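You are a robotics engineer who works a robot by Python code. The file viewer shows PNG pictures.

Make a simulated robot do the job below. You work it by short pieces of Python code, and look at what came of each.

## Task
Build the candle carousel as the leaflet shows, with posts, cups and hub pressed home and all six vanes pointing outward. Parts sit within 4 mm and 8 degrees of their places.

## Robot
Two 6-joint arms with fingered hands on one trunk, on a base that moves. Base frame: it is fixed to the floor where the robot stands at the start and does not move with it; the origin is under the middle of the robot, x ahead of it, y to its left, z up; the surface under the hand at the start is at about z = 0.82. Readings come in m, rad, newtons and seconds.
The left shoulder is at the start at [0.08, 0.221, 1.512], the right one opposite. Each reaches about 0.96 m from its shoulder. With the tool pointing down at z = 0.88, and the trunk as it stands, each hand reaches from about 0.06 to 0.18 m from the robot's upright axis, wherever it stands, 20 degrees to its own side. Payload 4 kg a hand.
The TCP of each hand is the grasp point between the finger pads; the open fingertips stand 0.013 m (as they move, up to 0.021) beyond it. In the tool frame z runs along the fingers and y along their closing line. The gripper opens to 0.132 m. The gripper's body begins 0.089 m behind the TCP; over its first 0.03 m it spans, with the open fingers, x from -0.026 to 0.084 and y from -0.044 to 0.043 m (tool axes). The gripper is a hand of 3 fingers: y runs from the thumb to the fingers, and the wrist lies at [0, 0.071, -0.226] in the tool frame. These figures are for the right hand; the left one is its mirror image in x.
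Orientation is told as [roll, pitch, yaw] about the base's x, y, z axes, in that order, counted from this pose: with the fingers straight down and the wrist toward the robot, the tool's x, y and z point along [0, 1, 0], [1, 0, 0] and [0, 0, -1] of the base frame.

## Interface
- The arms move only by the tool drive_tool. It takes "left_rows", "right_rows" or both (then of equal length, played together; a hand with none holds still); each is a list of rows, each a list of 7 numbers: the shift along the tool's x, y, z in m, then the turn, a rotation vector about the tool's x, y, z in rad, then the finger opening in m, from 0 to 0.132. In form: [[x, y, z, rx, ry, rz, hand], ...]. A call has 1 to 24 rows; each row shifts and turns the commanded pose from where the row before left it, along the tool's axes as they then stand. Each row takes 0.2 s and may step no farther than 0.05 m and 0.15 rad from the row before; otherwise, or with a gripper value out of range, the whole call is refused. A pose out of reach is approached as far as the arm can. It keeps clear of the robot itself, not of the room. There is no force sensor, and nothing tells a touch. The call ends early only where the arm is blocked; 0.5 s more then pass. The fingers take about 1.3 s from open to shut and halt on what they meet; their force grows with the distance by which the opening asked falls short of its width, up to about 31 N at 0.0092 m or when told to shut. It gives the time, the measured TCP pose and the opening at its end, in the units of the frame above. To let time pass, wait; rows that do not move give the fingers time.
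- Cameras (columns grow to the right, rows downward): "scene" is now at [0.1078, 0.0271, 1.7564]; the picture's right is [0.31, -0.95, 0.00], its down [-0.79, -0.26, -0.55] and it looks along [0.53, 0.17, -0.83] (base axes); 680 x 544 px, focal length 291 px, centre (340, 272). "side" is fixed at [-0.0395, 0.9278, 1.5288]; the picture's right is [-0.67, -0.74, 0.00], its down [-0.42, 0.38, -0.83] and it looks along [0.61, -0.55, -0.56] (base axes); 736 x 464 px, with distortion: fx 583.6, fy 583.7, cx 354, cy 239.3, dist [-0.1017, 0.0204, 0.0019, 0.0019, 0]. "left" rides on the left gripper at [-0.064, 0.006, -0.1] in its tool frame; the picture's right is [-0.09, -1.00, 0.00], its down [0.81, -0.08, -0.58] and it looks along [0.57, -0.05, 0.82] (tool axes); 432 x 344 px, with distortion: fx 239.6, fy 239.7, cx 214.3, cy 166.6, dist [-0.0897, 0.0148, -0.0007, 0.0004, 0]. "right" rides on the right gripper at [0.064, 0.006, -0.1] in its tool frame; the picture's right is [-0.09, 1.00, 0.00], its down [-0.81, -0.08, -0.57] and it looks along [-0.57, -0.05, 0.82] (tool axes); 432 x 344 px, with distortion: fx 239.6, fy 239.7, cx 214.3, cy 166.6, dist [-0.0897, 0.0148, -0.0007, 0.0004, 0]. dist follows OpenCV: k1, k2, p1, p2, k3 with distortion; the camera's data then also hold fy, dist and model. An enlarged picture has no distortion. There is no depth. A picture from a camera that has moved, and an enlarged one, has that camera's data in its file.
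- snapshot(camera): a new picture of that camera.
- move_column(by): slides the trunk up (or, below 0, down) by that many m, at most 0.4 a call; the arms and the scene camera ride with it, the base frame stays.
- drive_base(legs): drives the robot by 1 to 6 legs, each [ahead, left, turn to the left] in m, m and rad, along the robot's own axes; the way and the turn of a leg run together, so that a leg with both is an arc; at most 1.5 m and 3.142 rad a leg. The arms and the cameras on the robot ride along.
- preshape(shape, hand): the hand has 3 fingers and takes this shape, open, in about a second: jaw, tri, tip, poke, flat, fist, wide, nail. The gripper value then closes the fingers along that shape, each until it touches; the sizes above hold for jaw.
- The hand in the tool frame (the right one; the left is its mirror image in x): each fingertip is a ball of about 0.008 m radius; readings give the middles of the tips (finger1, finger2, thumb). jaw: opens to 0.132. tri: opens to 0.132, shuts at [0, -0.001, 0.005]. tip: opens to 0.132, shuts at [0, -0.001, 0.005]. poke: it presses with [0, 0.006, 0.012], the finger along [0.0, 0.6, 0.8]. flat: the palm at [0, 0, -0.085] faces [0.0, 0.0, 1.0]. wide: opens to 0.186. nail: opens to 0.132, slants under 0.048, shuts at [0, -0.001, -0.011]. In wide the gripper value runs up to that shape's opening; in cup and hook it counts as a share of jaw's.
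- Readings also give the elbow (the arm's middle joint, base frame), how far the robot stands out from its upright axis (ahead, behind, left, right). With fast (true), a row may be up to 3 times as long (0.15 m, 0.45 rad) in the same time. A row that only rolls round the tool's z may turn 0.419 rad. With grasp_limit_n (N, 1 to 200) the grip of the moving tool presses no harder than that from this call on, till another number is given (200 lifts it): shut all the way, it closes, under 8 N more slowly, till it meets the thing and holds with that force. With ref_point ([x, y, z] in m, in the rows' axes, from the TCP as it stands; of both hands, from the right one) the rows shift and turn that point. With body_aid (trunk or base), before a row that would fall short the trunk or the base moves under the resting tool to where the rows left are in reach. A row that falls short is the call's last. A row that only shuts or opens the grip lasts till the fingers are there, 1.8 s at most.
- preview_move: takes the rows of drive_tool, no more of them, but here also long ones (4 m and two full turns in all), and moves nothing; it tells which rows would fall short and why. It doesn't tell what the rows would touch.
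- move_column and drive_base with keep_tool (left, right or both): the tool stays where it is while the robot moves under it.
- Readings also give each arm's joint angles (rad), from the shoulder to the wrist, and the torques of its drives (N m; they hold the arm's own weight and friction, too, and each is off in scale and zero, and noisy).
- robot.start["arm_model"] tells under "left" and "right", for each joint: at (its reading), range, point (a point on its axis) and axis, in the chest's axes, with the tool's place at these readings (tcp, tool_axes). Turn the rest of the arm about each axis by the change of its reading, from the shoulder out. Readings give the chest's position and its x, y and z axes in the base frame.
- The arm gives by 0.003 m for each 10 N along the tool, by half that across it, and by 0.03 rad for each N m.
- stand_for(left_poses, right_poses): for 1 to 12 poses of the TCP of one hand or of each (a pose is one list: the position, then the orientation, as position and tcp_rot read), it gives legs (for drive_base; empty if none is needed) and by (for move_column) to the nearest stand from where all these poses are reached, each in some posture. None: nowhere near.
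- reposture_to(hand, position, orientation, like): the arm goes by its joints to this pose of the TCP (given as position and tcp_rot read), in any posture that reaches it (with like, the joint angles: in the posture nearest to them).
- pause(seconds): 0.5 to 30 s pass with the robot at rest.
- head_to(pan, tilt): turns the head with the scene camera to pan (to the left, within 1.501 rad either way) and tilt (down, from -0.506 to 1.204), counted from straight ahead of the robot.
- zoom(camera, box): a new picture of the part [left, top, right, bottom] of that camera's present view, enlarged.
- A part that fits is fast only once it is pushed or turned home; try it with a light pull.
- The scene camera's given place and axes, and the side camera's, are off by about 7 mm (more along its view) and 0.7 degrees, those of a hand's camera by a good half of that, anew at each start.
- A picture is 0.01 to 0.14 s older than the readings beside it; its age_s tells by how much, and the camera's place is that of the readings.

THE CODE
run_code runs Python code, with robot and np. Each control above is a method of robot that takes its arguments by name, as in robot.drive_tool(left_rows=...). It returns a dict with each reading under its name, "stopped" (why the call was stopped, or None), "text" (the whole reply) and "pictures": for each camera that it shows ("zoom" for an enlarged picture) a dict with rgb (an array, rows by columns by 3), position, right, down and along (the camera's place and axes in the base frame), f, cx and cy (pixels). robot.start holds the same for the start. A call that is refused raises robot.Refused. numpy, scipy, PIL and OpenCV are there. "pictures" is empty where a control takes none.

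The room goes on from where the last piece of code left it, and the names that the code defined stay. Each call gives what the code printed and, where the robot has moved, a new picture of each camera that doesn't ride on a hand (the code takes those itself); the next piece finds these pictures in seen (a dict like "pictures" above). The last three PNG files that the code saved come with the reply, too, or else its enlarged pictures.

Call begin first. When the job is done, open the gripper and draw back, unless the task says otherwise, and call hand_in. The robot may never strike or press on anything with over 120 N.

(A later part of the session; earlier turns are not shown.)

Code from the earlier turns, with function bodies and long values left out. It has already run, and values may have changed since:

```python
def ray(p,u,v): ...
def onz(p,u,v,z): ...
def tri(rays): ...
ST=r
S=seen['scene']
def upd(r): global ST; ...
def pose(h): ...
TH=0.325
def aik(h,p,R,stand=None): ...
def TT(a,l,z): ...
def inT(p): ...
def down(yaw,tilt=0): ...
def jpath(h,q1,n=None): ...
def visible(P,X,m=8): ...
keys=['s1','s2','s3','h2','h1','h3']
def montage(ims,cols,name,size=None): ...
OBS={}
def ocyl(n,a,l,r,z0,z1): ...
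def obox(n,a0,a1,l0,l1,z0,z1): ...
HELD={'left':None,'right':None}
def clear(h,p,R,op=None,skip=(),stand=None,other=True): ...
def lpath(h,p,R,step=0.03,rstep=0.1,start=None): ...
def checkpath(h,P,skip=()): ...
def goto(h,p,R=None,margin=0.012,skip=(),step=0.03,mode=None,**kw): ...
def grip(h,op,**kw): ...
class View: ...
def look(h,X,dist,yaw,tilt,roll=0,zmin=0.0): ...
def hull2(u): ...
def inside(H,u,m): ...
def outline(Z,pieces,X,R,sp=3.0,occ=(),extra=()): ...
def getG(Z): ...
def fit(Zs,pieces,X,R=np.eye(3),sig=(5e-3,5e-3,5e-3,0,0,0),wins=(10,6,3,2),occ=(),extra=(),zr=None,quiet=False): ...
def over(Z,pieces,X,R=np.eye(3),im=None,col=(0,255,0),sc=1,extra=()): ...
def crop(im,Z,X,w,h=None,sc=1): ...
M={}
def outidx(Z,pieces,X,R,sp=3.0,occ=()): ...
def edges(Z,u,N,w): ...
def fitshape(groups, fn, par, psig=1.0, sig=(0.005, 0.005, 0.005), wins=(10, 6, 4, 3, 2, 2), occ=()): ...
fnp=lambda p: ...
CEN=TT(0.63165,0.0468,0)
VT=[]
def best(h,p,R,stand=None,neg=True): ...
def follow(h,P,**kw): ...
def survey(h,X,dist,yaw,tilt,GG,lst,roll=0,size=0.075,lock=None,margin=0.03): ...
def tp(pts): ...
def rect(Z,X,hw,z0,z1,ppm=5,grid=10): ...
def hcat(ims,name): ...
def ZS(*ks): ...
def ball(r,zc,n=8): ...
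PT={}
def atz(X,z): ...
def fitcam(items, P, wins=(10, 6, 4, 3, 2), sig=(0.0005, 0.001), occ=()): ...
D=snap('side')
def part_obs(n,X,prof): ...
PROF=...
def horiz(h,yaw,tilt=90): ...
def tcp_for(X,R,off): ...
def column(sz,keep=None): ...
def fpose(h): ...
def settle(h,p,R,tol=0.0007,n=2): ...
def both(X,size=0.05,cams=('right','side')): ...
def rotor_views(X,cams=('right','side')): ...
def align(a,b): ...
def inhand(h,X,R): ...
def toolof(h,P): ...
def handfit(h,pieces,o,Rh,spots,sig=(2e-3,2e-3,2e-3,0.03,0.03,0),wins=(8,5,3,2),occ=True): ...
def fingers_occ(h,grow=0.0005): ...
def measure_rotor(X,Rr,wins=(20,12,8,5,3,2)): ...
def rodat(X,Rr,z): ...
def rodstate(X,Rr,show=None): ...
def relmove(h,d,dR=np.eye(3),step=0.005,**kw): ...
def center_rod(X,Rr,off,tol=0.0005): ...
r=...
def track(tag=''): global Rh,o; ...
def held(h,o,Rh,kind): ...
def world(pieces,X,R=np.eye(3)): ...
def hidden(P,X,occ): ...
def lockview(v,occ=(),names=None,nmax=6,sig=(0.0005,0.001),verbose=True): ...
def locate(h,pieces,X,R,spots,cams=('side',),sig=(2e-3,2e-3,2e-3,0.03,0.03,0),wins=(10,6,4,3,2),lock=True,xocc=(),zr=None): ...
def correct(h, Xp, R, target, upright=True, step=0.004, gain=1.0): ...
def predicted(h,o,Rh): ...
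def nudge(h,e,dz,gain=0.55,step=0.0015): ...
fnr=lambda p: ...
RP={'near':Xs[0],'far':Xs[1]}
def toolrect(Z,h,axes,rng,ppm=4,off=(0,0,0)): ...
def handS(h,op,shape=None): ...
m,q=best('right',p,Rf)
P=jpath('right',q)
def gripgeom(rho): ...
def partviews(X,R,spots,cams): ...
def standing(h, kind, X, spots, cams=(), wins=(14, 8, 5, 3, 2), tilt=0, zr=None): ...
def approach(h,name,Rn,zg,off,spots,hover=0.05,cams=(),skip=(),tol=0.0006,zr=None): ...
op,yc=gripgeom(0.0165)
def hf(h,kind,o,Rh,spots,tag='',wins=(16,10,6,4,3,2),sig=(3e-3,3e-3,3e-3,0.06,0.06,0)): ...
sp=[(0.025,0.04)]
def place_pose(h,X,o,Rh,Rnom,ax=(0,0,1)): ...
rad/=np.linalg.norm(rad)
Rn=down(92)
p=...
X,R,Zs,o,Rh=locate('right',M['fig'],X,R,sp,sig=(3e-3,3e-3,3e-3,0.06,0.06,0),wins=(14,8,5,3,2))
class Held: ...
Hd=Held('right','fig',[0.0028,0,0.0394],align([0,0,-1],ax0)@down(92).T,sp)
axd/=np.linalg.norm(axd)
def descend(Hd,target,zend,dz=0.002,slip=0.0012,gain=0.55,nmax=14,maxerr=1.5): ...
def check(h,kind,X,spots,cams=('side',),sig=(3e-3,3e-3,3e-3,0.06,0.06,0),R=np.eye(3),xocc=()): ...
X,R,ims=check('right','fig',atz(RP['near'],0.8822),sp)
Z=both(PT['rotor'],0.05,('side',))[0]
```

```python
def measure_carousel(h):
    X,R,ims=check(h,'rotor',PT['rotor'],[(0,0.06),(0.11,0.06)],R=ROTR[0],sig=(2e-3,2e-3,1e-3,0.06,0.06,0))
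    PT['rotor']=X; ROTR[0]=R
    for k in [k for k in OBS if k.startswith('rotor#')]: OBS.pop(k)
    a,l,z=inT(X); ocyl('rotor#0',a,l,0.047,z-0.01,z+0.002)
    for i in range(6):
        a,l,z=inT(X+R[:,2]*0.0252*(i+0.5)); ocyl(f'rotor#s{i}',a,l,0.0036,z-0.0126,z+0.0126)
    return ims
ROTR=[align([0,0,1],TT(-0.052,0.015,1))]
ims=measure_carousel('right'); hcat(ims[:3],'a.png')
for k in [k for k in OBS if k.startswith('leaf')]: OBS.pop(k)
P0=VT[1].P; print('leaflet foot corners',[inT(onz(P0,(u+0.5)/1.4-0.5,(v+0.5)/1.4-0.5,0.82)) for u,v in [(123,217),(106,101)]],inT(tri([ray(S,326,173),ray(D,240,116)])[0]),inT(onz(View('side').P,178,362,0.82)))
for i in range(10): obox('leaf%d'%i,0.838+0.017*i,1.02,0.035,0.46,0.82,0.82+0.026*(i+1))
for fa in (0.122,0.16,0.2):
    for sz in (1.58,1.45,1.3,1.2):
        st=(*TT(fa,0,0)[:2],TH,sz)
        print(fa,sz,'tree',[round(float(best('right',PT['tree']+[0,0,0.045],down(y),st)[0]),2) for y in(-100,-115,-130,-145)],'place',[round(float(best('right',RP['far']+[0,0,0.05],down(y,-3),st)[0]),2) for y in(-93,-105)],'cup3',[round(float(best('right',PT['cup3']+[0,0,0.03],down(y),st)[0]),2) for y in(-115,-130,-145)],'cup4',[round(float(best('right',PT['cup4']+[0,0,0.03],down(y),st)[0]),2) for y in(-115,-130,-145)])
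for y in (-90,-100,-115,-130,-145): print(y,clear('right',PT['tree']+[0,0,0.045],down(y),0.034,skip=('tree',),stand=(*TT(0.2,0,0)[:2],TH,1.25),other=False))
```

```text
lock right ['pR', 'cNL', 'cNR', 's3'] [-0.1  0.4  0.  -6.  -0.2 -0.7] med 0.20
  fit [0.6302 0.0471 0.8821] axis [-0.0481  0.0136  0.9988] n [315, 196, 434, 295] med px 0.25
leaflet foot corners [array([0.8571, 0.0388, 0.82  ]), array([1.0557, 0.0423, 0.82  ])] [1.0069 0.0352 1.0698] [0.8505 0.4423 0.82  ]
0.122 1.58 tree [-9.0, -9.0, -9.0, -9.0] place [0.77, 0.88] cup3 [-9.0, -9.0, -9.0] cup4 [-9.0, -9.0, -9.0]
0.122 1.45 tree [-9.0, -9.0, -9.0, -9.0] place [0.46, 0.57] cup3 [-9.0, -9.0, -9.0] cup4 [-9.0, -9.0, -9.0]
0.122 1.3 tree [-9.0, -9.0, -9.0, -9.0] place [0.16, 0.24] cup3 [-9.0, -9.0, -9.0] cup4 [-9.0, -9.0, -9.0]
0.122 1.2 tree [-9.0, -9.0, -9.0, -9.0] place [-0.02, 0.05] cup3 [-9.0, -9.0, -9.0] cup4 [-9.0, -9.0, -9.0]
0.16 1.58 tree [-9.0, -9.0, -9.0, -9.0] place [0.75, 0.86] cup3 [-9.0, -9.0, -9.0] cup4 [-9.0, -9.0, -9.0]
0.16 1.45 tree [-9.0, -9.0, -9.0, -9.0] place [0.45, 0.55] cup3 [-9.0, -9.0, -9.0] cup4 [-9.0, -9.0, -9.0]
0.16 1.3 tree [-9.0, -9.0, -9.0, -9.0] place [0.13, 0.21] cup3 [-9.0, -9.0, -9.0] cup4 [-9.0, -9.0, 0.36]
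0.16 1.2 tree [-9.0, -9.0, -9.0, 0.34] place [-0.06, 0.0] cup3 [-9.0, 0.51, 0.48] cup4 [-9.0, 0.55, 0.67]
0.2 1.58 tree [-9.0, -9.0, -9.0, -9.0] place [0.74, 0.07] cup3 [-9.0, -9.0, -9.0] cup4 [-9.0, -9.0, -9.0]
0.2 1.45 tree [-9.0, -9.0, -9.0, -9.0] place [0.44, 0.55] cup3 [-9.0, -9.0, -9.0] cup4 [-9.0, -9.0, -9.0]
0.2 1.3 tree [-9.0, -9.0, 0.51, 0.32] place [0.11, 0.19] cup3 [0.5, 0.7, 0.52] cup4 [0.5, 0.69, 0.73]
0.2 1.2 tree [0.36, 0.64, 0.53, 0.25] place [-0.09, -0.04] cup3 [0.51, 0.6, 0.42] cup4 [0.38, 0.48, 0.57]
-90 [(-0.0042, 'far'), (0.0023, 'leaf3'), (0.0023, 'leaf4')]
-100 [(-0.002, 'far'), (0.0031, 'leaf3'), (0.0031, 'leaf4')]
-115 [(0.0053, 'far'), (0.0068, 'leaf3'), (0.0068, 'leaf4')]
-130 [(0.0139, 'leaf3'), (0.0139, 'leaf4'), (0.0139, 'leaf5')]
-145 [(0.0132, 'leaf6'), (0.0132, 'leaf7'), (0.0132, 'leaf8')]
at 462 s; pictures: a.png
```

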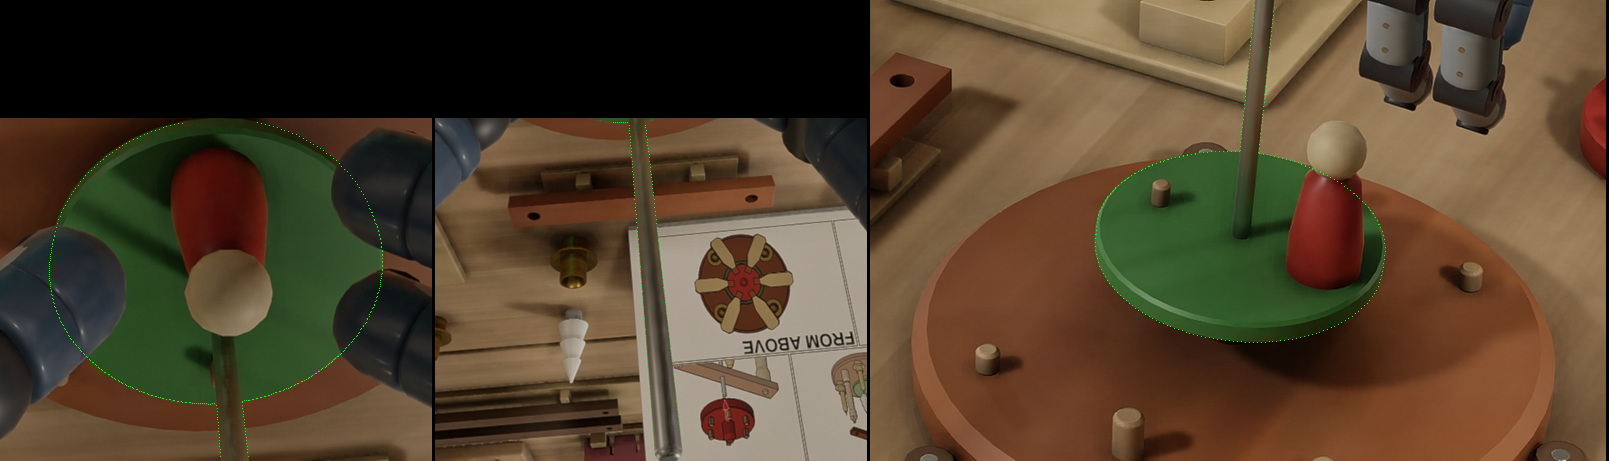

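```python
OBS.pop('far'); obox('farlow',1.08,1.7,-0.6,0.3,0.82,0.9); obox('farleaf',1.09,1.4,-0.8,-0.34,0.82,1.09)
t,Rm=pose('right'); goto('right',TT(0.58,-0.15,1.03),down(105))
p=TT(0.66,-0.2,1.16); R=down(-120,15); m,q=best('right',p,R); P=jpath('right',q); P[-1]=(p,R); print(m,checkpath('right',P)); print(np.array([inT(x[0]) for x in P])[::4])
goto('right',p,R,mode='j',margin=0.04)
print(clear('left',*pose('left')))
r=upd(robot.drive_base(legs=[[0.076,0,0]])); print(r['robot x, y, heading'],inT([*r['robot x, y, heading'][:2],0]),r['stopped'],clear('left',*pose('left')))
```

```text
Traceback (most recent call last):
  File "code75", line 3, in <module>
    t,Rm=pose('right'); goto('right',TT(0.58,-0.15,1.03),down(105))
                        ~~~~^^^^^^^^^^^^^^^^^^^^^^^^^^^^^^^^^^^^^^^
  File "code26", line 82, in goto
    raise Exception(f'no safe path {info}')
Exception: no safe path [('l', (0.0404, 'fig#1'), np.float64(-0.169), np.float64(0.1)), ('j', (0.0305, 'rotor#s5'), np.float64(-0.069), np.float64(0.11))]
at 462 s; pictures: none, as the robot has not moved
```

```python
t,Rm=pose('right'); print(inT(t),best('right',t,Rm))
for p,R in [(TT(0.58,-0.08,0.96),down(112,-5)),(TT(0.6,-0.2,1.0),down(100))]:
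    print(checkpath('right',lpath('right',p,R))); goto('right',p,R)
p=TT(0.66,-0.2,1.16); R=down(-120,15); m,q=best('right',p,R); P=jpath('right',q); P[-1]=(p,R); print(m,checkpath('right',P)); print(np.array([inT(x[0]) for x in P])[::4])
```

```text
[0.5574 0.0487 0.9766] (np.float64(-0.004663612010507467), array([-0.7736,  0.2407,  0.    ,  1.3976, -0.5642, -2.0118, -0.9572]))
((0.0304, 'fig#1'), np.float64(-0.154), np.float64(0.1), 0.0394)
Traceback (most recent call last):
  File "code76", line 4, in <module>
    print(checkpath('right',lpath('right',p,R))); goto('right',p,R)
                                                  ~~~~^^^^^^^^^^^^^
  File "code26", line 82, in goto
    raise Exception(f'no safe path {info}')
Exception: no safe path [('l', (0.0304, 'fig#1'), np.float64(-0.154), np.float64(0.1)), ('j', (0.0263, 'fig#1'), np.float64(-0.112), np.float64(0.12))]
at 462 s; pictures: none, as the robot has not moved
```

```python
t,Rm=pose('right')
p,R=t+TT(0,-0.02,0),down(100,-30); P=lpath('right',p,R); print([round(float(best('right',*x)[0]),2) for x in P],checkpath('right',P))
p2,R2=TT(0.6,-0.2,1.03),down(100,-35); P2=lpath('right',p2,R2,start=(p,R)); print([round(float(best('right',*x)[0]),2) for x in P2],checkpath('right',P2))
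```

```text
[-0.0, -0.34, -0.22, -0.1, 0.03, 0.16] ((0.0391, 'fig#1'), np.float64(-0.344), np.float64(0.07), 0.0394)
[0.16, 0.3, 0.34, 0.39, 0.45, 0.51, 0.58, 0.57, 0.54] ((0.0461, 'rotor#s4'), np.float64(0.157), np.float64(0.11), 0.0406)
at 462 s; pictures: none, as the robot has not moved
```

```python
def best(h,p,R,stand=None,neg=True):
    o=[x for x in aik(h,p,R,stand) if (not neg) or x[1][5]<=0]
    if not o: return (-9,None)
    m,q=max(o,key=lambda x:x[0]); rad=0.375*np.sin(q[1])+0.039*np.cos(q[1]); ex=0.0747+rad*np.cos(q[0]); ey=0.221+rad*np.sin(q[0])
    d=np.hypot(max(ex-0.04,0),max(ey-0.105,0))-0.072
    return min(m,d*10),q
print([round(float(best('right',*x)[0]),2) for x in P])
follow('right',P); goto('right',p2,R2)
p=TT(0.66,-0.2,1.16); R=down(-120,15); m,q=best('right',p,R); P=jpath('right',q); P[-1]=(p,R); print(m,checkpath('right',P)); print(np.array([inT(x[0]) for x in P])[::4])
```

```text
[-0.0, 0.04, 0.09, 0.15, 0.2, 0.26]
0.38390684755002225 ((0.1511, 'c2#1'), np.float64(0.381), np.float64(0.1), 0.1413)
[[ 0.6009 -0.1994  1.0308]
 [ 0.6432 -0.1854  1.0649]
 [ 0.6776 -0.1906  1.1016]
 [ 0.7003 -0.2092  1.1313]
 [ 0.7103 -0.2317  1.1487]
 [ 0.7091 -0.2482  1.154 ]
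 [ 0.6995 -0.2514  1.1521]
 [ 0.6843 -0.2386  1.1506]
 [ 0.6657 -0.2115  1.1573]]
at 465 s; pictures: scene, side
```

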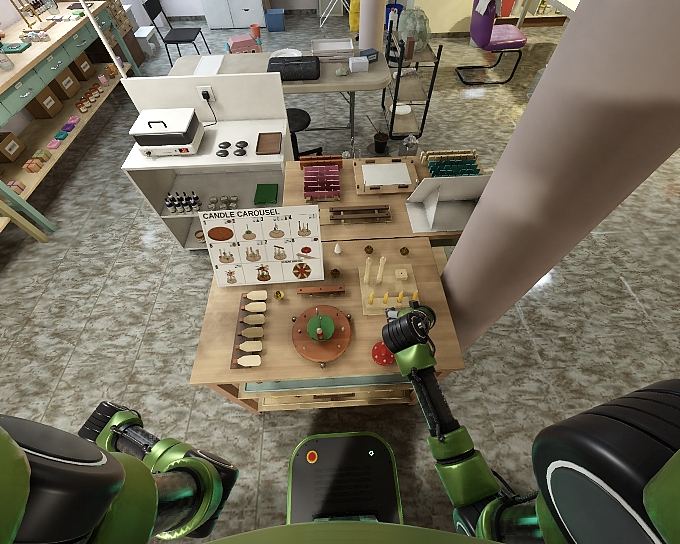

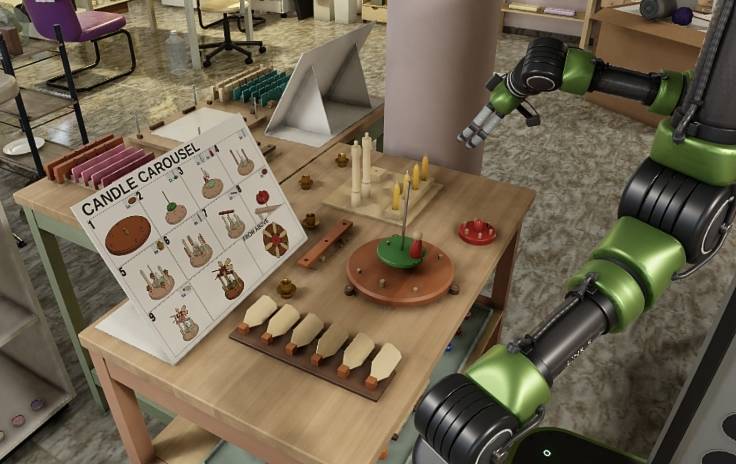

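```python
goto('right',p,R,mode='j',margin=0.04)
r=upd(robot.drive_base(legs=[[0.076,0,0]])); print(r['robot x, y, heading'],inT([*r['robot x, y, heading'][:2],0]),r['stopped'],clear('left',*pose('left')))
p,R=look('right',TT(0.66,0.0,0.85),0.42,-105,30); goto('right',p,R,margin=0.03)
v=View('right'); it=lockview(v,world(M['rotor'],PT['rotor'],ROTR[0])+world(M['fig'],PT['fig']),nmax=9,sig=(0.003,0.003))
v2=View('right',keys); print(v2.info)
montage([crop(over(Z,pcs,X),Z,X,160) for Z,pcs,X in it],9,'a.png')
```

```text
[0.1909, 0.0622, 0.328] [ 0.2008 -0.002   0.    ] None [(0.1004, 'table'), (0.1823, 'vanes'), (0.312, 'otherarm')]
  lock right ['pL', 'pR', 'cFL', 'cFR', 'cNR', 's1', 's2', 's3'] [ 0.4  0.6  0.3  0.5 -0.3  0.6] med 0.26
(['s2', 's3', 'h2', 'h1', 'h3'], array([ 0.3,  0.4,  0. ,  0.4, -0.6,  0.5]), np.float64(0.8))
at 478 s; pictures: scene, side, a.png
```

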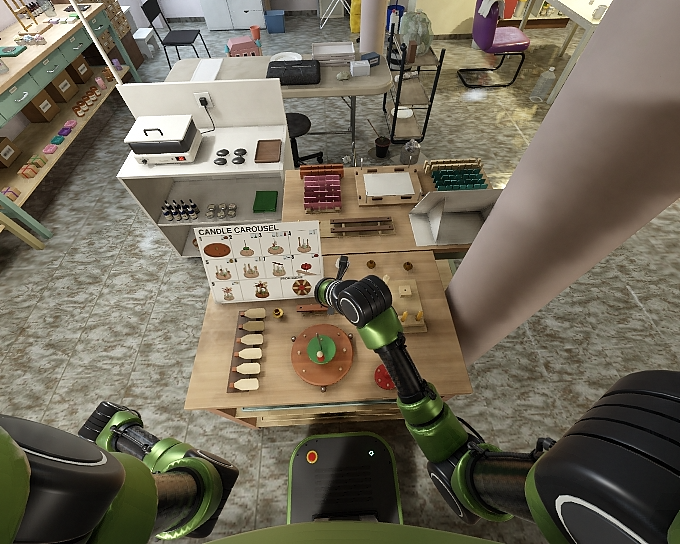

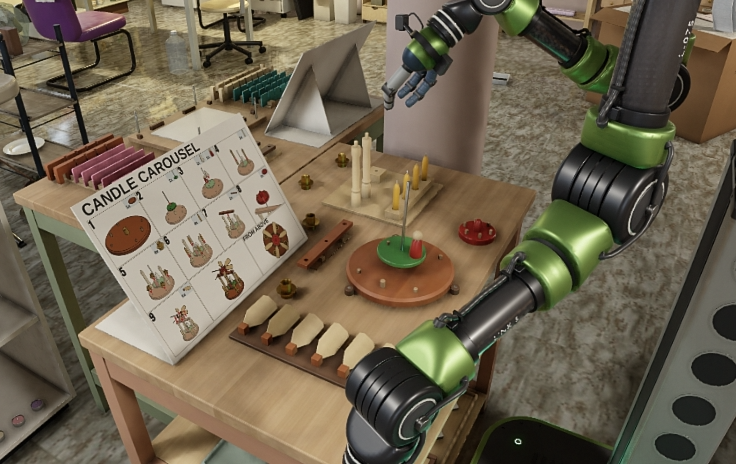

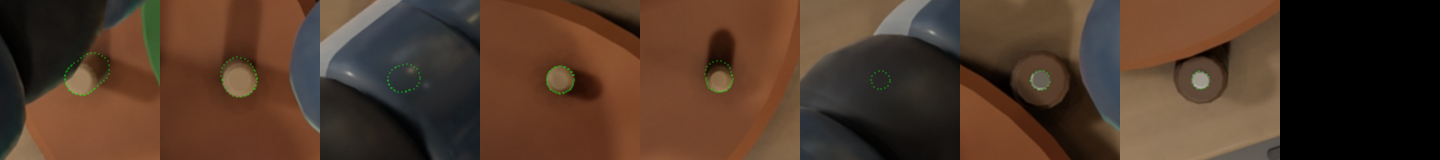

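```python
goto('right',TT(0.82,-0.07,1.07),down(-130,10))
column(1.29,keep='right')
Rt=down(-133); grip('right',0.03)
op,yc=gripgeom(0.0156); print(op,yc,clear('right',tcp_for(PT['tree']+[0,0,0.040],Rt,[0,yc,0.0047]),Rt,skip=('tree',)))
spT=[(0.028,0.04)]
X,Zs,o,Rh=approach('right','tree',Rt,0.040,[0,yc,0.0047],spT,hover=0.045)
hcat([over(Z,M['tree'],X) for Z in Zs]+[View('right').P['rgb'],both(X+[0,0,0.08],0.15,('scene',))[0]['rgb']],'a.png')
```

```text
Traceback (most recent call last):
  File "code80", line 3, in <module>
    column(1.29,keep='right')
    ~~~~~~^^^^^^^^^^^^^^^^^^^
  File "code37", line 16, in column
    if c[0]<0.015: raise Exception(f'column: {h} {c}')
                   ^^^^^^^^^^^^^^^^^^^^^^^^^^^^^^^^^^^
Exception: column: left (0.009, 'table')
at 480 s; pictures: scene, side
```

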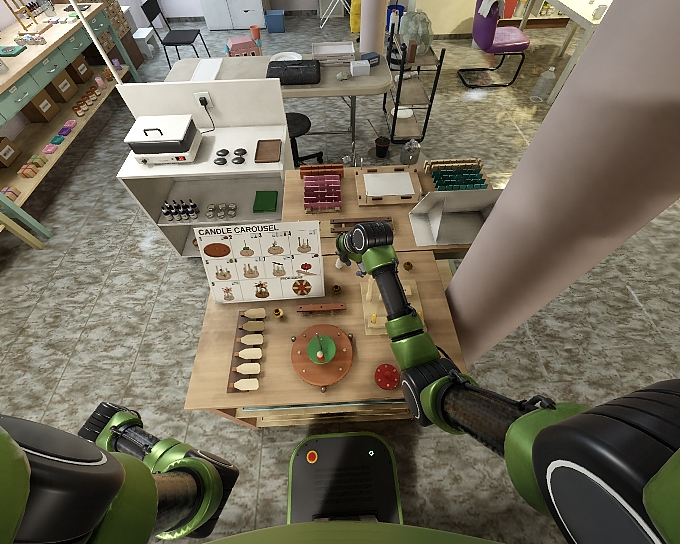

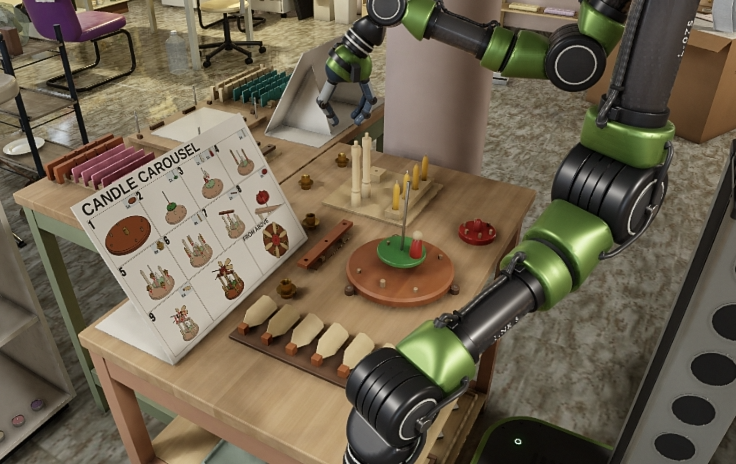

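```python
QSTOW=np.array([1.6,-0.05,0,1.35,0.0,-1.0,1.6]); P=jpath('left',QSTOW); print(checkpath('left',P),inT(P[-1][0])); follow('left',P)
column(1.29,keep='right')
Rt=down(-133); grip('right',0.03)
op,yc=gripgeom(0.0156); print(op,yc,clear('right',tcp_for(PT['tree']+[0,0,0.040],Rt,[0,yc,0.0047]),Rt,skip=('tree',)))
spT=[(0.028,0.04)]
X,Zs,o,Rh=approach('right','tree',Rt,0.040,[0,yc,0.0047],spT,hover=0.045)
hcat([over(Z,M['tree'],X) for Z in Zs]+[View('right').P['rgb'],both(X+[0,0,0.08],0.15,('scene',))[0]['rgb']],'a.png')
```

```text
((0.1167, 'table'), np.float64(0.266), np.float64(0.08), 0.0992) [0.1766 0.6174 0.8622]
0.008967948635501686 0.0028160256822491545 [(0.0139, 'leaf6'), (0.0139, 'leaf7'), (0.0139, 'leaf8')]
  seen [ 0.9943 -0.0277  0.8197] shift [ 1.1068 -0.1617 -0.6944]
  grip err [-1.7823  0.8469  0.8711] tool tilt [0.0017 0.0039]
  grip err [-1.0843  0.7194 -0.1663] tool tilt [-0.0005 -0.0059]
  grip err [-0.5199 -0.6093 -0.0983] tool tilt [-0.0005 -0.0065]
  grip err [0.1834 0.3391 0.1298] tool tilt [-0.0004 -0.0063]
at 493 s; pictures: scene, side, a.png
```

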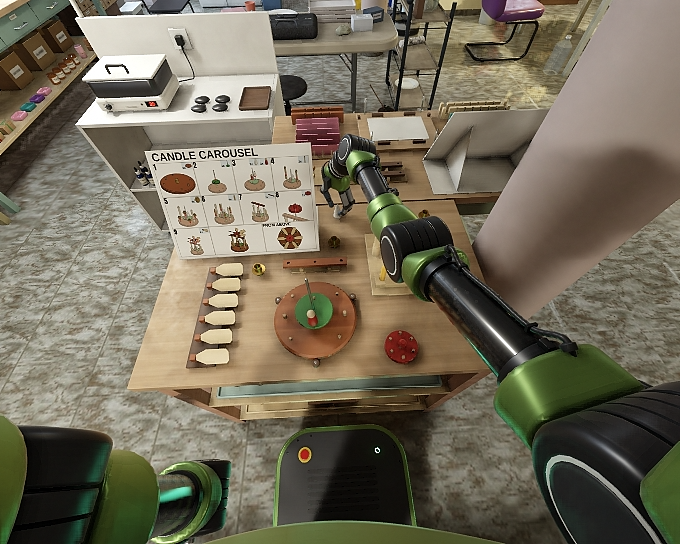

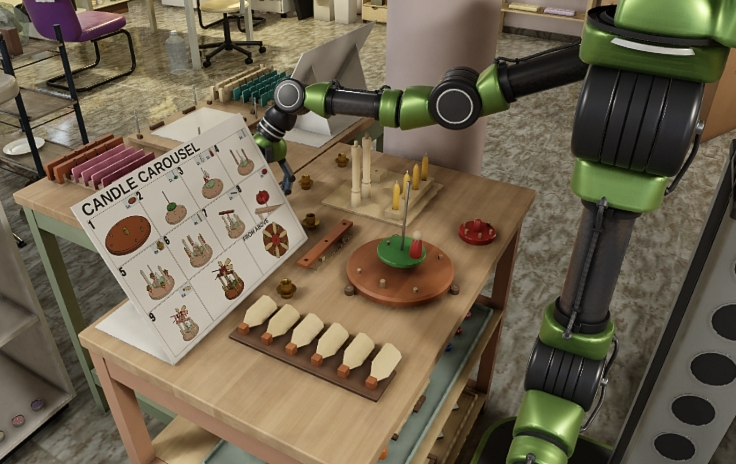

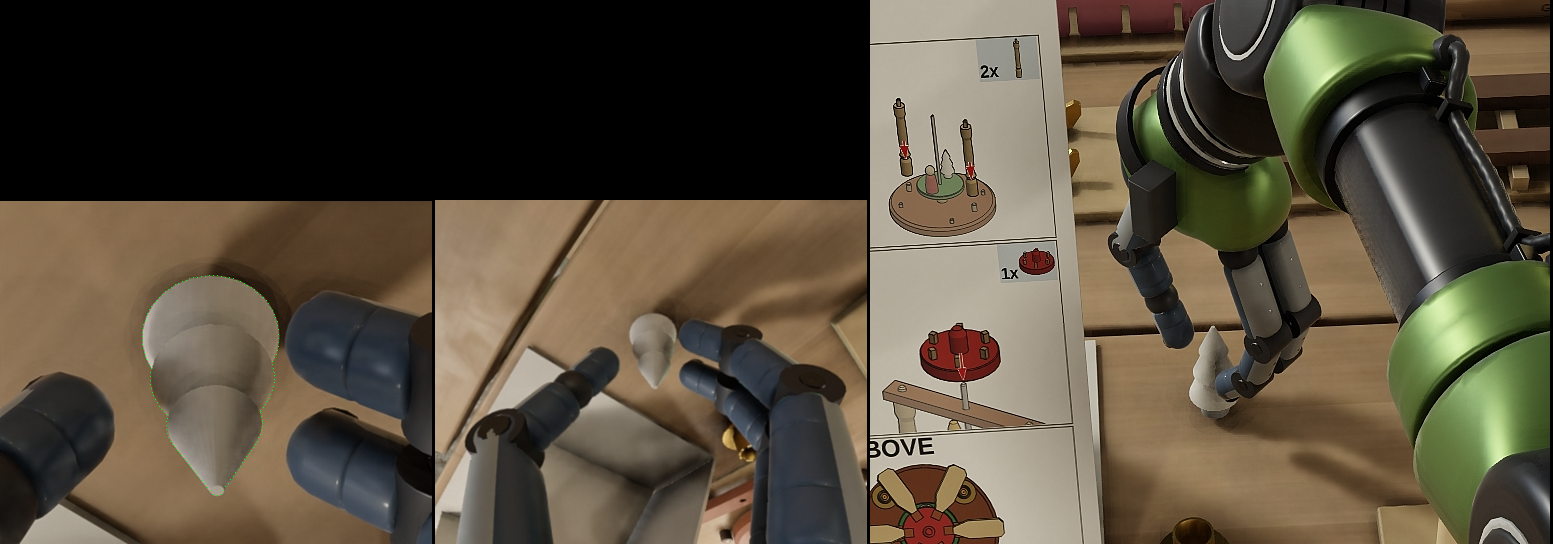

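```python
Hd=Held('right','tree',o,Rh,spT); Hd.cams=(); ims=[]
grip('right',0.016); upd(robot.pause(seconds=0.5)); Hd.see('near',lock=False); ims+=Hd.pics()
grip('right',0.0065,grasp_limit_n=6); upd(robot.pause(seconds=0.5)); Hd.see('closed',lock=False); ims+=Hd.pics(); print(ST['right_fingertips'])
relmove('right',[0,0,0.005],step=0.0025); upd(robot.pause(seconds=1)); Hd.see('lifted',lock=False); ims+=Hd.pics(); print(ST['right_fingertips'])
Z=both(Hd.X+[0,0,0.03],0.05,('scene',))[0]; ims.append(crop(Z['rgb'],Z,Hd.X+[0,0,0.03],343)); hcat(ims,'a.png')
```

```text
near     t=495.4 part [ 0.9958 -0.0269  0.8193] tilt [-0.5  0.6] | in hand [ 0.1  0.8 45.4] [-0.01   0.002 -1.   ] op 0.0147 locks 0
closed   t=497.3 part [ 0.9975 -0.0279  0.8234] tilt [-2.7 -1.3] | in hand [ 1.9  0.4 41.5] [-0.015  0.055 -0.998] op 0.0084 locks 0
[[0.0125, 0.012, 0.0054], [-0.0127, 0.0105, 0.0053], [-0.0001, -0.0117, 0.0027]]
lifted   t=499.1 part [ 0.997  -0.0266  0.8238] tilt [-3.1 -2.4] | in hand [ 0.8 -0.1 44.5] [-0.007  0.072 -0.997] op 0.0077 locks 0
[[0.0125, 0.012, 0.0054], [-0.0127, 0.0105, 0.0053], [-0.0006, -0.0128, 0.0031]]
at 499 s; pictures: scene, side, a.png
```

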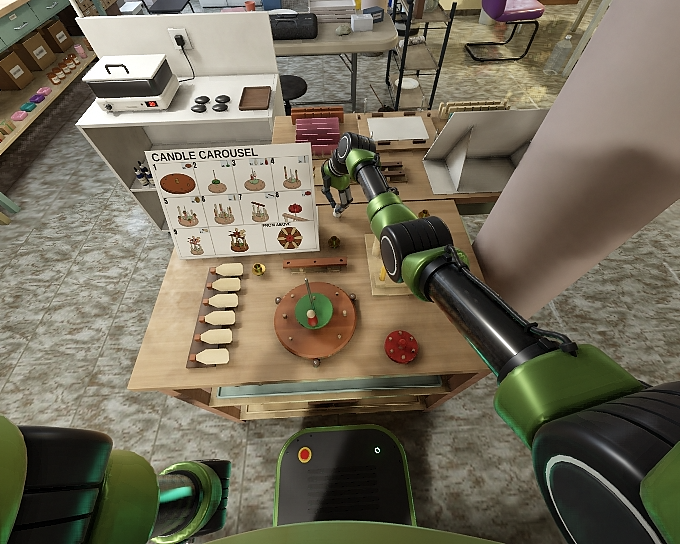

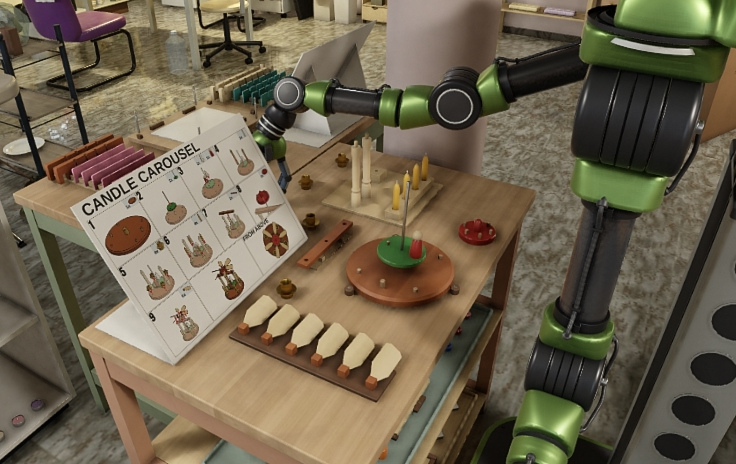

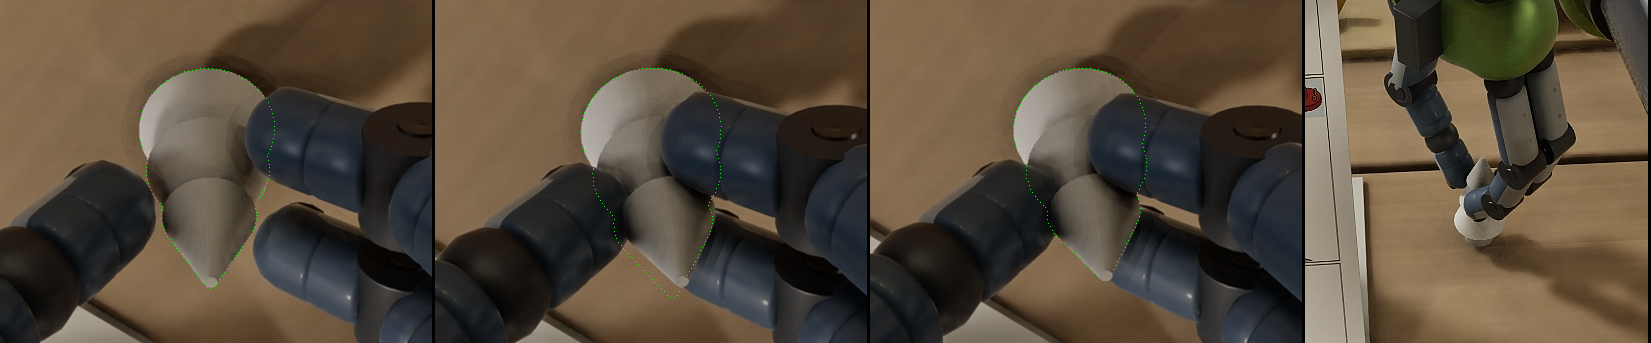

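```python
part_obs('tree',None,None); ims=Hd.pics()
upd(robot.pause(seconds=3)); Hd.see('wait',lock=False); ims+=Hd.pics()
t,Rm=pose('right'); goto('right',t+TT(-0.01,-0.025,0.04),step=0.012,margin=0.003); Hd.see('up',lock=False); ims+=Hd.pics()
goto('right',TT(0.93,-0.055,1.05),step=0.02); goto('right',TT(0.76,-0.02,1.05),down(-115),step=0.02)
column(1.5,keep='right')
Hd.cams=('side',); Hd.xocc=world(M['rotor'],PT['rotor'],ROTR[0])+world(M['fig'],PT['fig']); Hd.see('carried'); ims+=Hd.pics(); montage(ims,5,'a.png')
```

```text
wait     t=502.1 part [ 0.9966 -0.0285  0.823 ] tilt [-2.5  0.2] | in hand [ 1.9  1.5 45.4] [-0.03   0.032 -0.999] op 0.0049 locks 0
up       t=503.7 part [ 0.9861 -0.0537  0.8638] tilt [-2.8 -0.6] | in hand [ 1.3  1.  46.1] [-0.024  0.046 -0.999] op 0.005 locks 0
Traceback (most recent call last):
  File "code83", line 5, in <module>
    goto('right',TT(0.93,-0.055,1.05),step=0.02); goto('right',TT(0.76,-0.02,1.05),down(-115),step=0.02)
                                                  ~~~~^^^^^^^^^^^^^^^^^^^^^^^^^^^^^^^^^^^^^^^^^^^^^^^^^^
  File "code26", line 75, in goto
    if m<0.02: raise Exception(f'unreachable {m} {q}')
               ^^^^^^^^^^^^^^^^^^^^^^^^^^^^^^^^^^^^^^^
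Exception: unreachable 0.016863761415263356 [-0.2971  0.6287  0.      1.9404  0.551  -1.9903  2.6866]
at 506 s; pictures: scene, side, 1518_zoom.png, 1523_zoom.png
```

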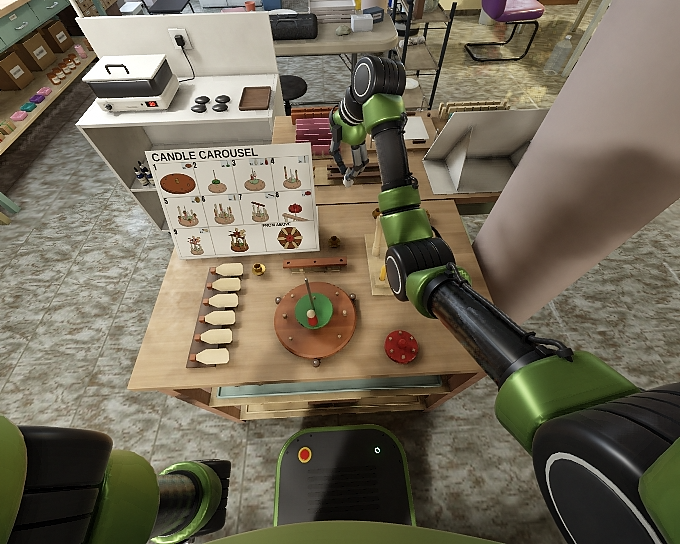

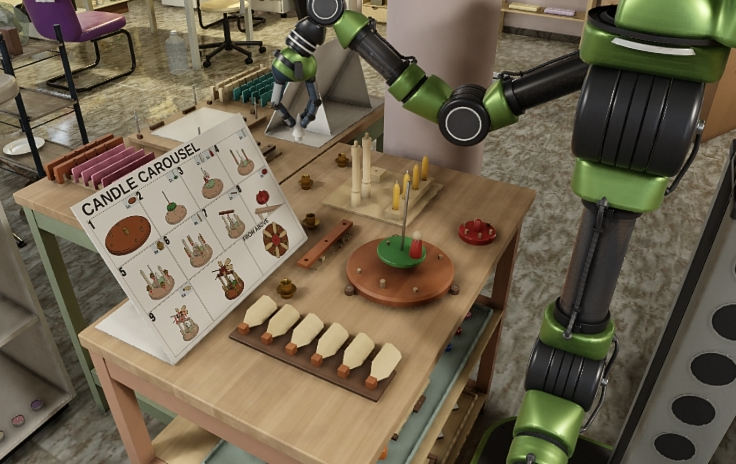

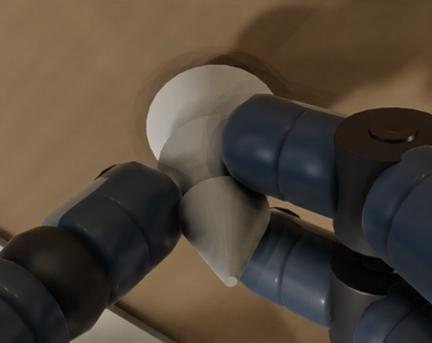

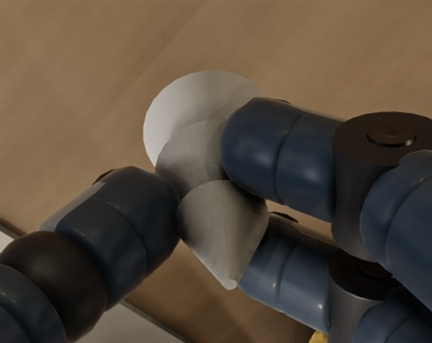

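```python
Hd.cams=('side',); Hd.see('high',lock=False); ims=Hd.pics(); print(ST['right_fingertips'])
column(1.40,keep='right')
goto('right',TT(0.78,-0.02,1.03),down(-120),step=0.02)
column(1.5,keep='right')
Hd.xocc=world(M['rotor'],PT['rotor'],ROTR[0])+world(M['fig'],PT['fig']); Hd.see('carried'); ims+=Hd.pics(); montage(ims,4,'a.png')
```

```text
high     t=505.8 part [ 0.9292 -0.0565  1.0049] tilt [-2.9 -0.8] | in hand [ 1.4  0.9 45.8] [-0.02   0.047 -0.999] op 0.005 locks 0
[[0.0117, 0.0123, 0.0057], [-0.0124, 0.0103, 0.0063], [-0.0001, -0.0133, 0.005]]
carried  t=512.4 part [ 0.7792 -0.0216  0.9849] tilt [-2.3 -2. ] | in hand [ 1.5  0.9 45.5] [-0.016  0.047 -0.999] op 0.005 locks 4
at 512 s; pictures: scene, side, a.png
```

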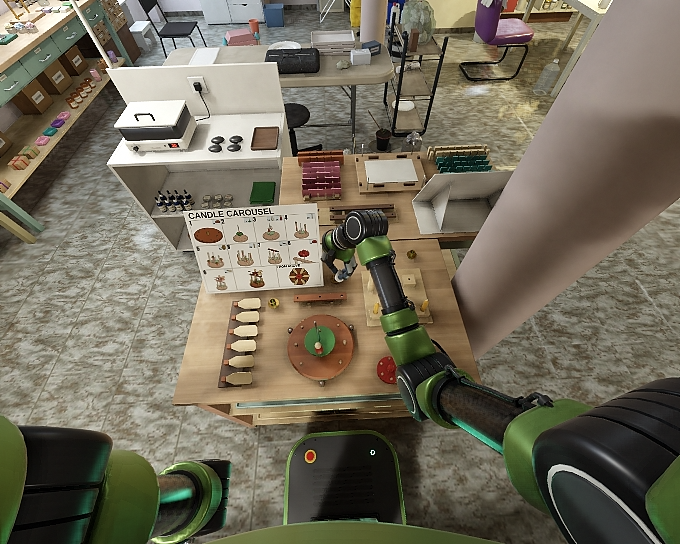

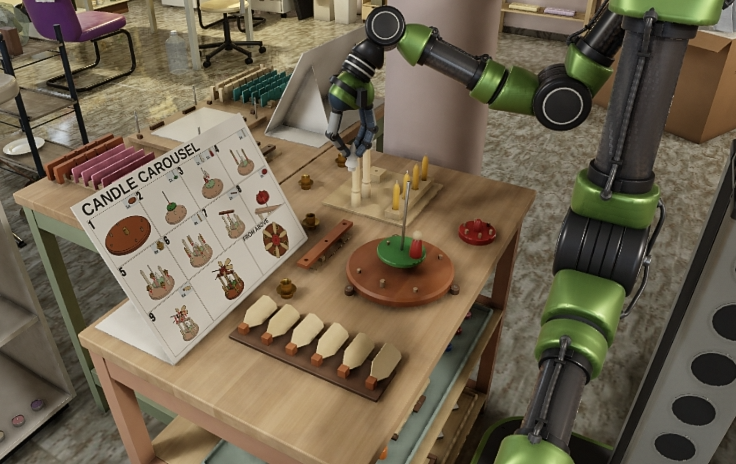

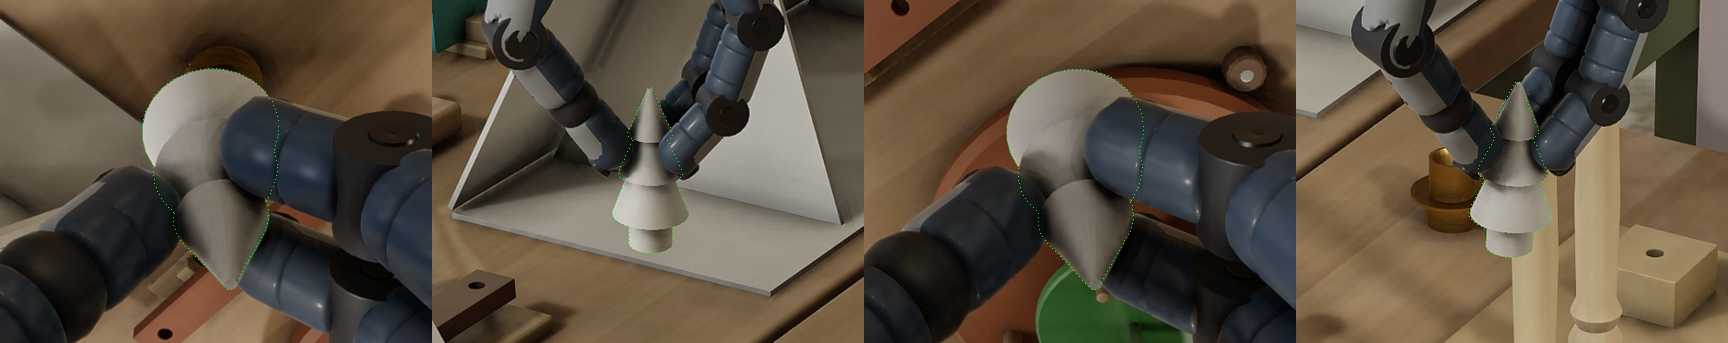

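```python
Rn=down(-95); rad=TT(1,-0.06,0); rad/=np.linalg.norm(rad)
Hd.to(RP['far']+rad*0.05+[0,0,0.022],Rn,step=0.02); Hd.see('hover')
def locate_static(h,pieces,X,size,R=np.eye(3),cams=('side',),xocc=(),sig=(2e-3,2e-3,2e-3,0,0,0),dz=0,wins=(14,8,5,3,2),lockocc=()):
    fo=fingers_occ(h); Zs=[]
    for c in (h,)+tuple(cams):
        v=View(c)
        if c!='side': lockview(v,fo+list(xocc)+list(lockocc),nmax=5,verbose=False,sig=(0.0005,0.001) if c!='scene' else (0.002,0.003))
        Y=X+R[:,2]*dz
        if visible(v.P,Y): Zs.append(v.z(Y,float(np.clip(size*v.P['f']/np.linalg.norm(Y-v.P['position']),v.P['rgb'].shape[1]/12,150))))
    X,R=fit(Zs,pieces,X,R,sig=sig,wins=wins,occ=fo+list(xocc)); return X,R,[crop(over(Z,pieces,X,R),Z,X+R[:,2]*dz,343) for Z in Zs]
g=PT['rotor']+ROTR[0]@(rad*0.03+[0,0,0.008]); print(inT(g))
X,_,ims=locate_static('right',M['r'],g,0.02,ROTR[0],xocc=world(M['tree'],Hd.X,Hd.R),lockocc=Hd.xocc)
hcat(ims+Hd.pics(),'a.png')
```

```text
hover    t=514.2 part [0.7102 0.0412 0.9121] tilt [ 0.3 -0.6] | in hand [ 1.5  0.8 45.3] [-0.014  0.051 -0.999] op 0.005 locks 4
[0.6597 0.0455 0.8916]
  fit [0.6596 0.0456 0.8913] axis [-0.0481  0.0136  0.9988] n [34] med px 0.26
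at 514 s; pictures: scene, side, a.png
```

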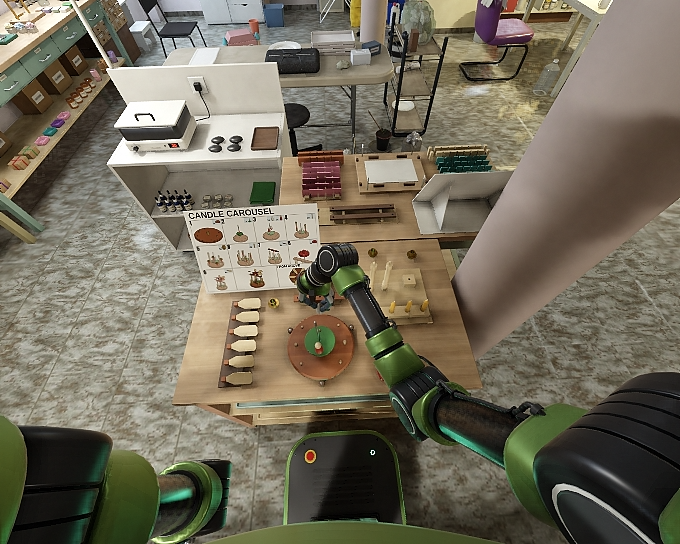

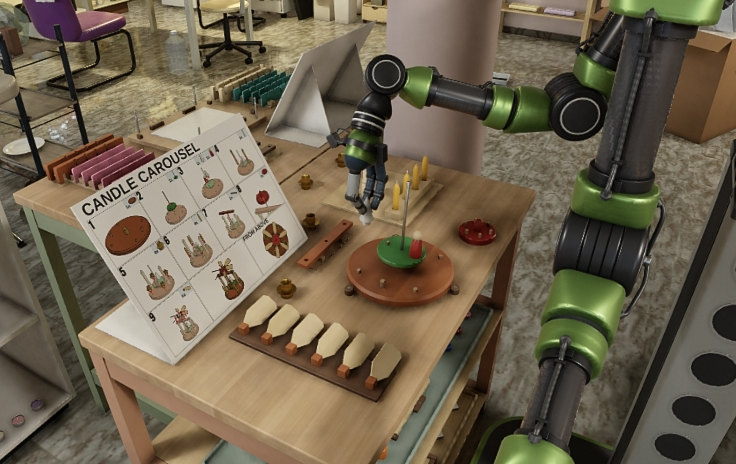

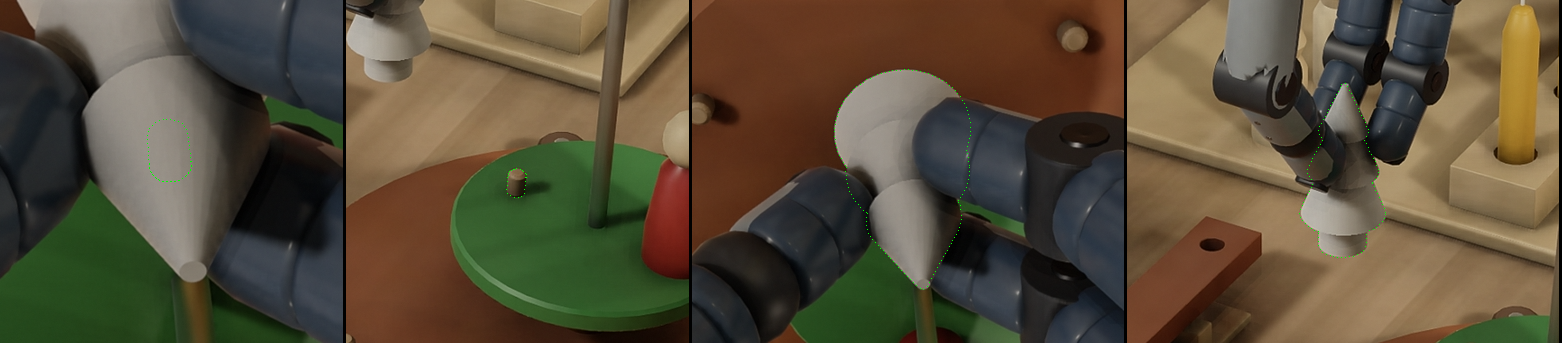

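```python
RP['far']=X.copy(); axd=ROTR[0][:,2]+rad*np.tan(np.radians(2.5)); axd/=np.linalg.norm(axd)
for dz in (0.002,-0.005):
    p,R=place_pose('right',RP['far']+[0,0,dz],Hd.o,Hd.Rh,Rn,axd); print(best('right',p,R)[0],clear('right',p,R))
Hd.to(RP['far']+rad*0.004+[0,0,0.006],Rn,axd,step=0.008,margin=0.0); Hd.see()
Hd.center(RP['far']+[0,0,0.002],axd)
ims=Hd.pics()
if np.hypot(*Hd.err(RP['far'])[:2])<0.7: print(descend(Hd,RP['far']+rad*0.0001,RP['far'][2]-0.0048))
hcat(ims+Hd.pics(),'a.png')
```

```text
0.5921442046395171 [(0.0036, 'rotor#0'), (0.0078, 'rotor#s1'), (0.0089, 'rotor#s2')]
0.6052772334641953 [(-0.0034, 'rotor#0'), (0.0021, 'rotor#s5'), (0.0077, 'rotor#s1')]
         t=516.0 part [0.6643 0.0439 0.8974] tilt [-0.1  0.7] | in hand [ 1.5  0.8 45.3] [-0.017  0.051 -0.999] op 0.005 locks 4
centre   t=516.8 part [0.6597 0.0452 0.8942] tilt [0.6 1.2] | in hand [ 1.2  0.9 45.6] [-0.001  0.043 -0.999] op 0.005 locks 4
centre   t=517.4 part [0.6598 0.0455 0.8927] tilt [-0.9  0.3] | in hand [ 1.5  0.8 45.4] [-0.013  0.05  -0.999] op 0.005 locks 4
   err [ 0.1765 -0.1358 -0.6381]
down     t=518.1 part [0.6593 0.0461 0.8915] tilt [-1.   0.2] | in hand [ 1.5  0.7 45.4] [-0.015  0.051 -0.999] op 0.005 locks 4
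down     t=518.9 part [0.6601 0.0451 0.8888] tilt [-1.  0.] | in hand [ 1.4  0.6 45.4] [-0.014  0.055 -0.998] op 0.005 locks 4
down     t=519.7 part [0.6599 0.0459 0.887 ] tilt [-1.2  0.8] | in hand [ 1.7  1.  45.5] [-0.021  0.043 -0.999] op 0.005 locks 4
down     t=520.1 part [0.6599 0.0456 0.8863] tilt [-1.   0.4] | in hand [ 1.5  0.8 45.5] [-0.016  0.05  -0.999] op 0.005 locks 4
there
at 520 s; pictures: scene, side, a.png
```

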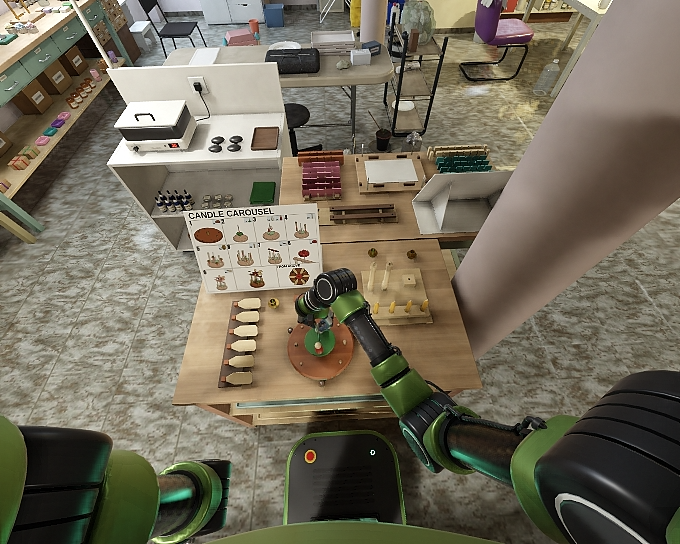

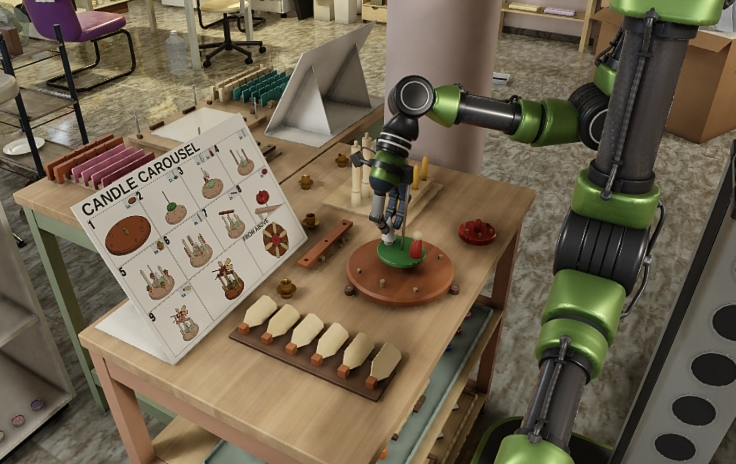

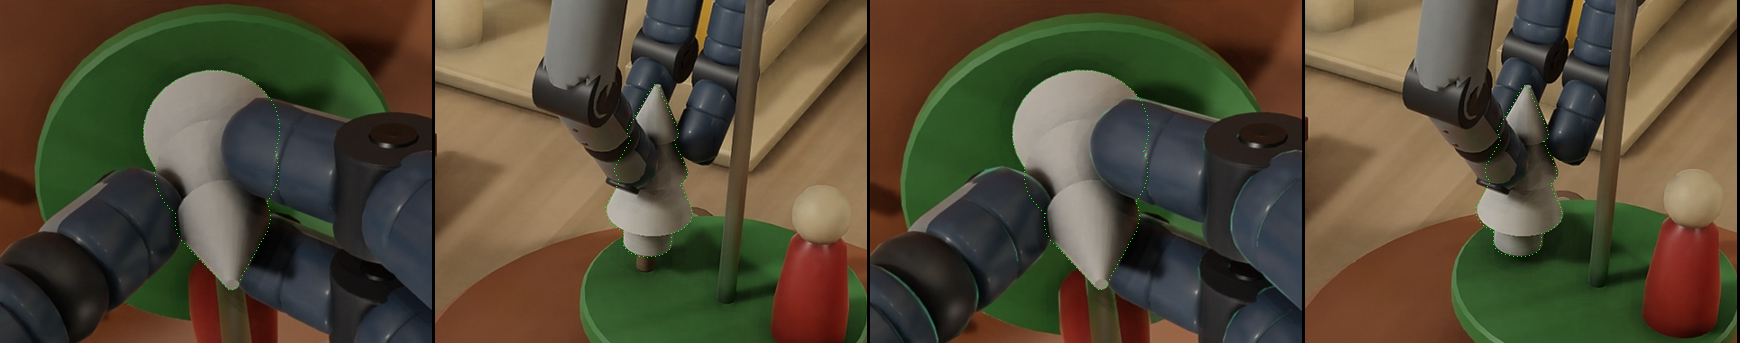

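```python
grip('right',0.03); HELD['right']=None; upd(robot.pause(seconds=1))
relmove('right',np.array([0,0,0.03])+rad*0.003,step=0.006); relmove('right',np.array([0,0,0.02])+rad*0.04,step=0.01); upd(robot.pause(seconds=1))
ims=measure_carousel('right')
seat=PT['rotor']+ROTR[0]@(rad*0.03); X,R,im2=check('right','tree',seat,spT,R=ROTR[0]); print('off seat',inT(X-seat)*1000)
PT['tree']=X; part_obs('tree',X,PROF['tree']); hcat([ims[0],im2[0],im2[1]],'a.png')
```

```text
lock right ['cFL', 'cFR', 'cNL', 's1', 's2'] [ 0.6  0.2 -0.2 -2.2  0.   0.1] med 0.24
  fit [0.6306 0.0472 0.882 ] axis [-0.05    0.0173  0.9986] n [275, 186, 391, 271] med px 0.26
  lock right ['cFL', 'cFR', 'cNL', 's1', 's2', 's3'] [ 0.5  0.2 -0.2 -1.7 -0.2 -0. ] med 0.24
  fit [0.6603 0.0453 0.8824] axis [-0.0503  0.0189  0.9986] n [202, 143] med px 0.25
off seat [-0.1957 -0.1779 -1.0459]
at 527 s; pictures: scene, side, a.png
```

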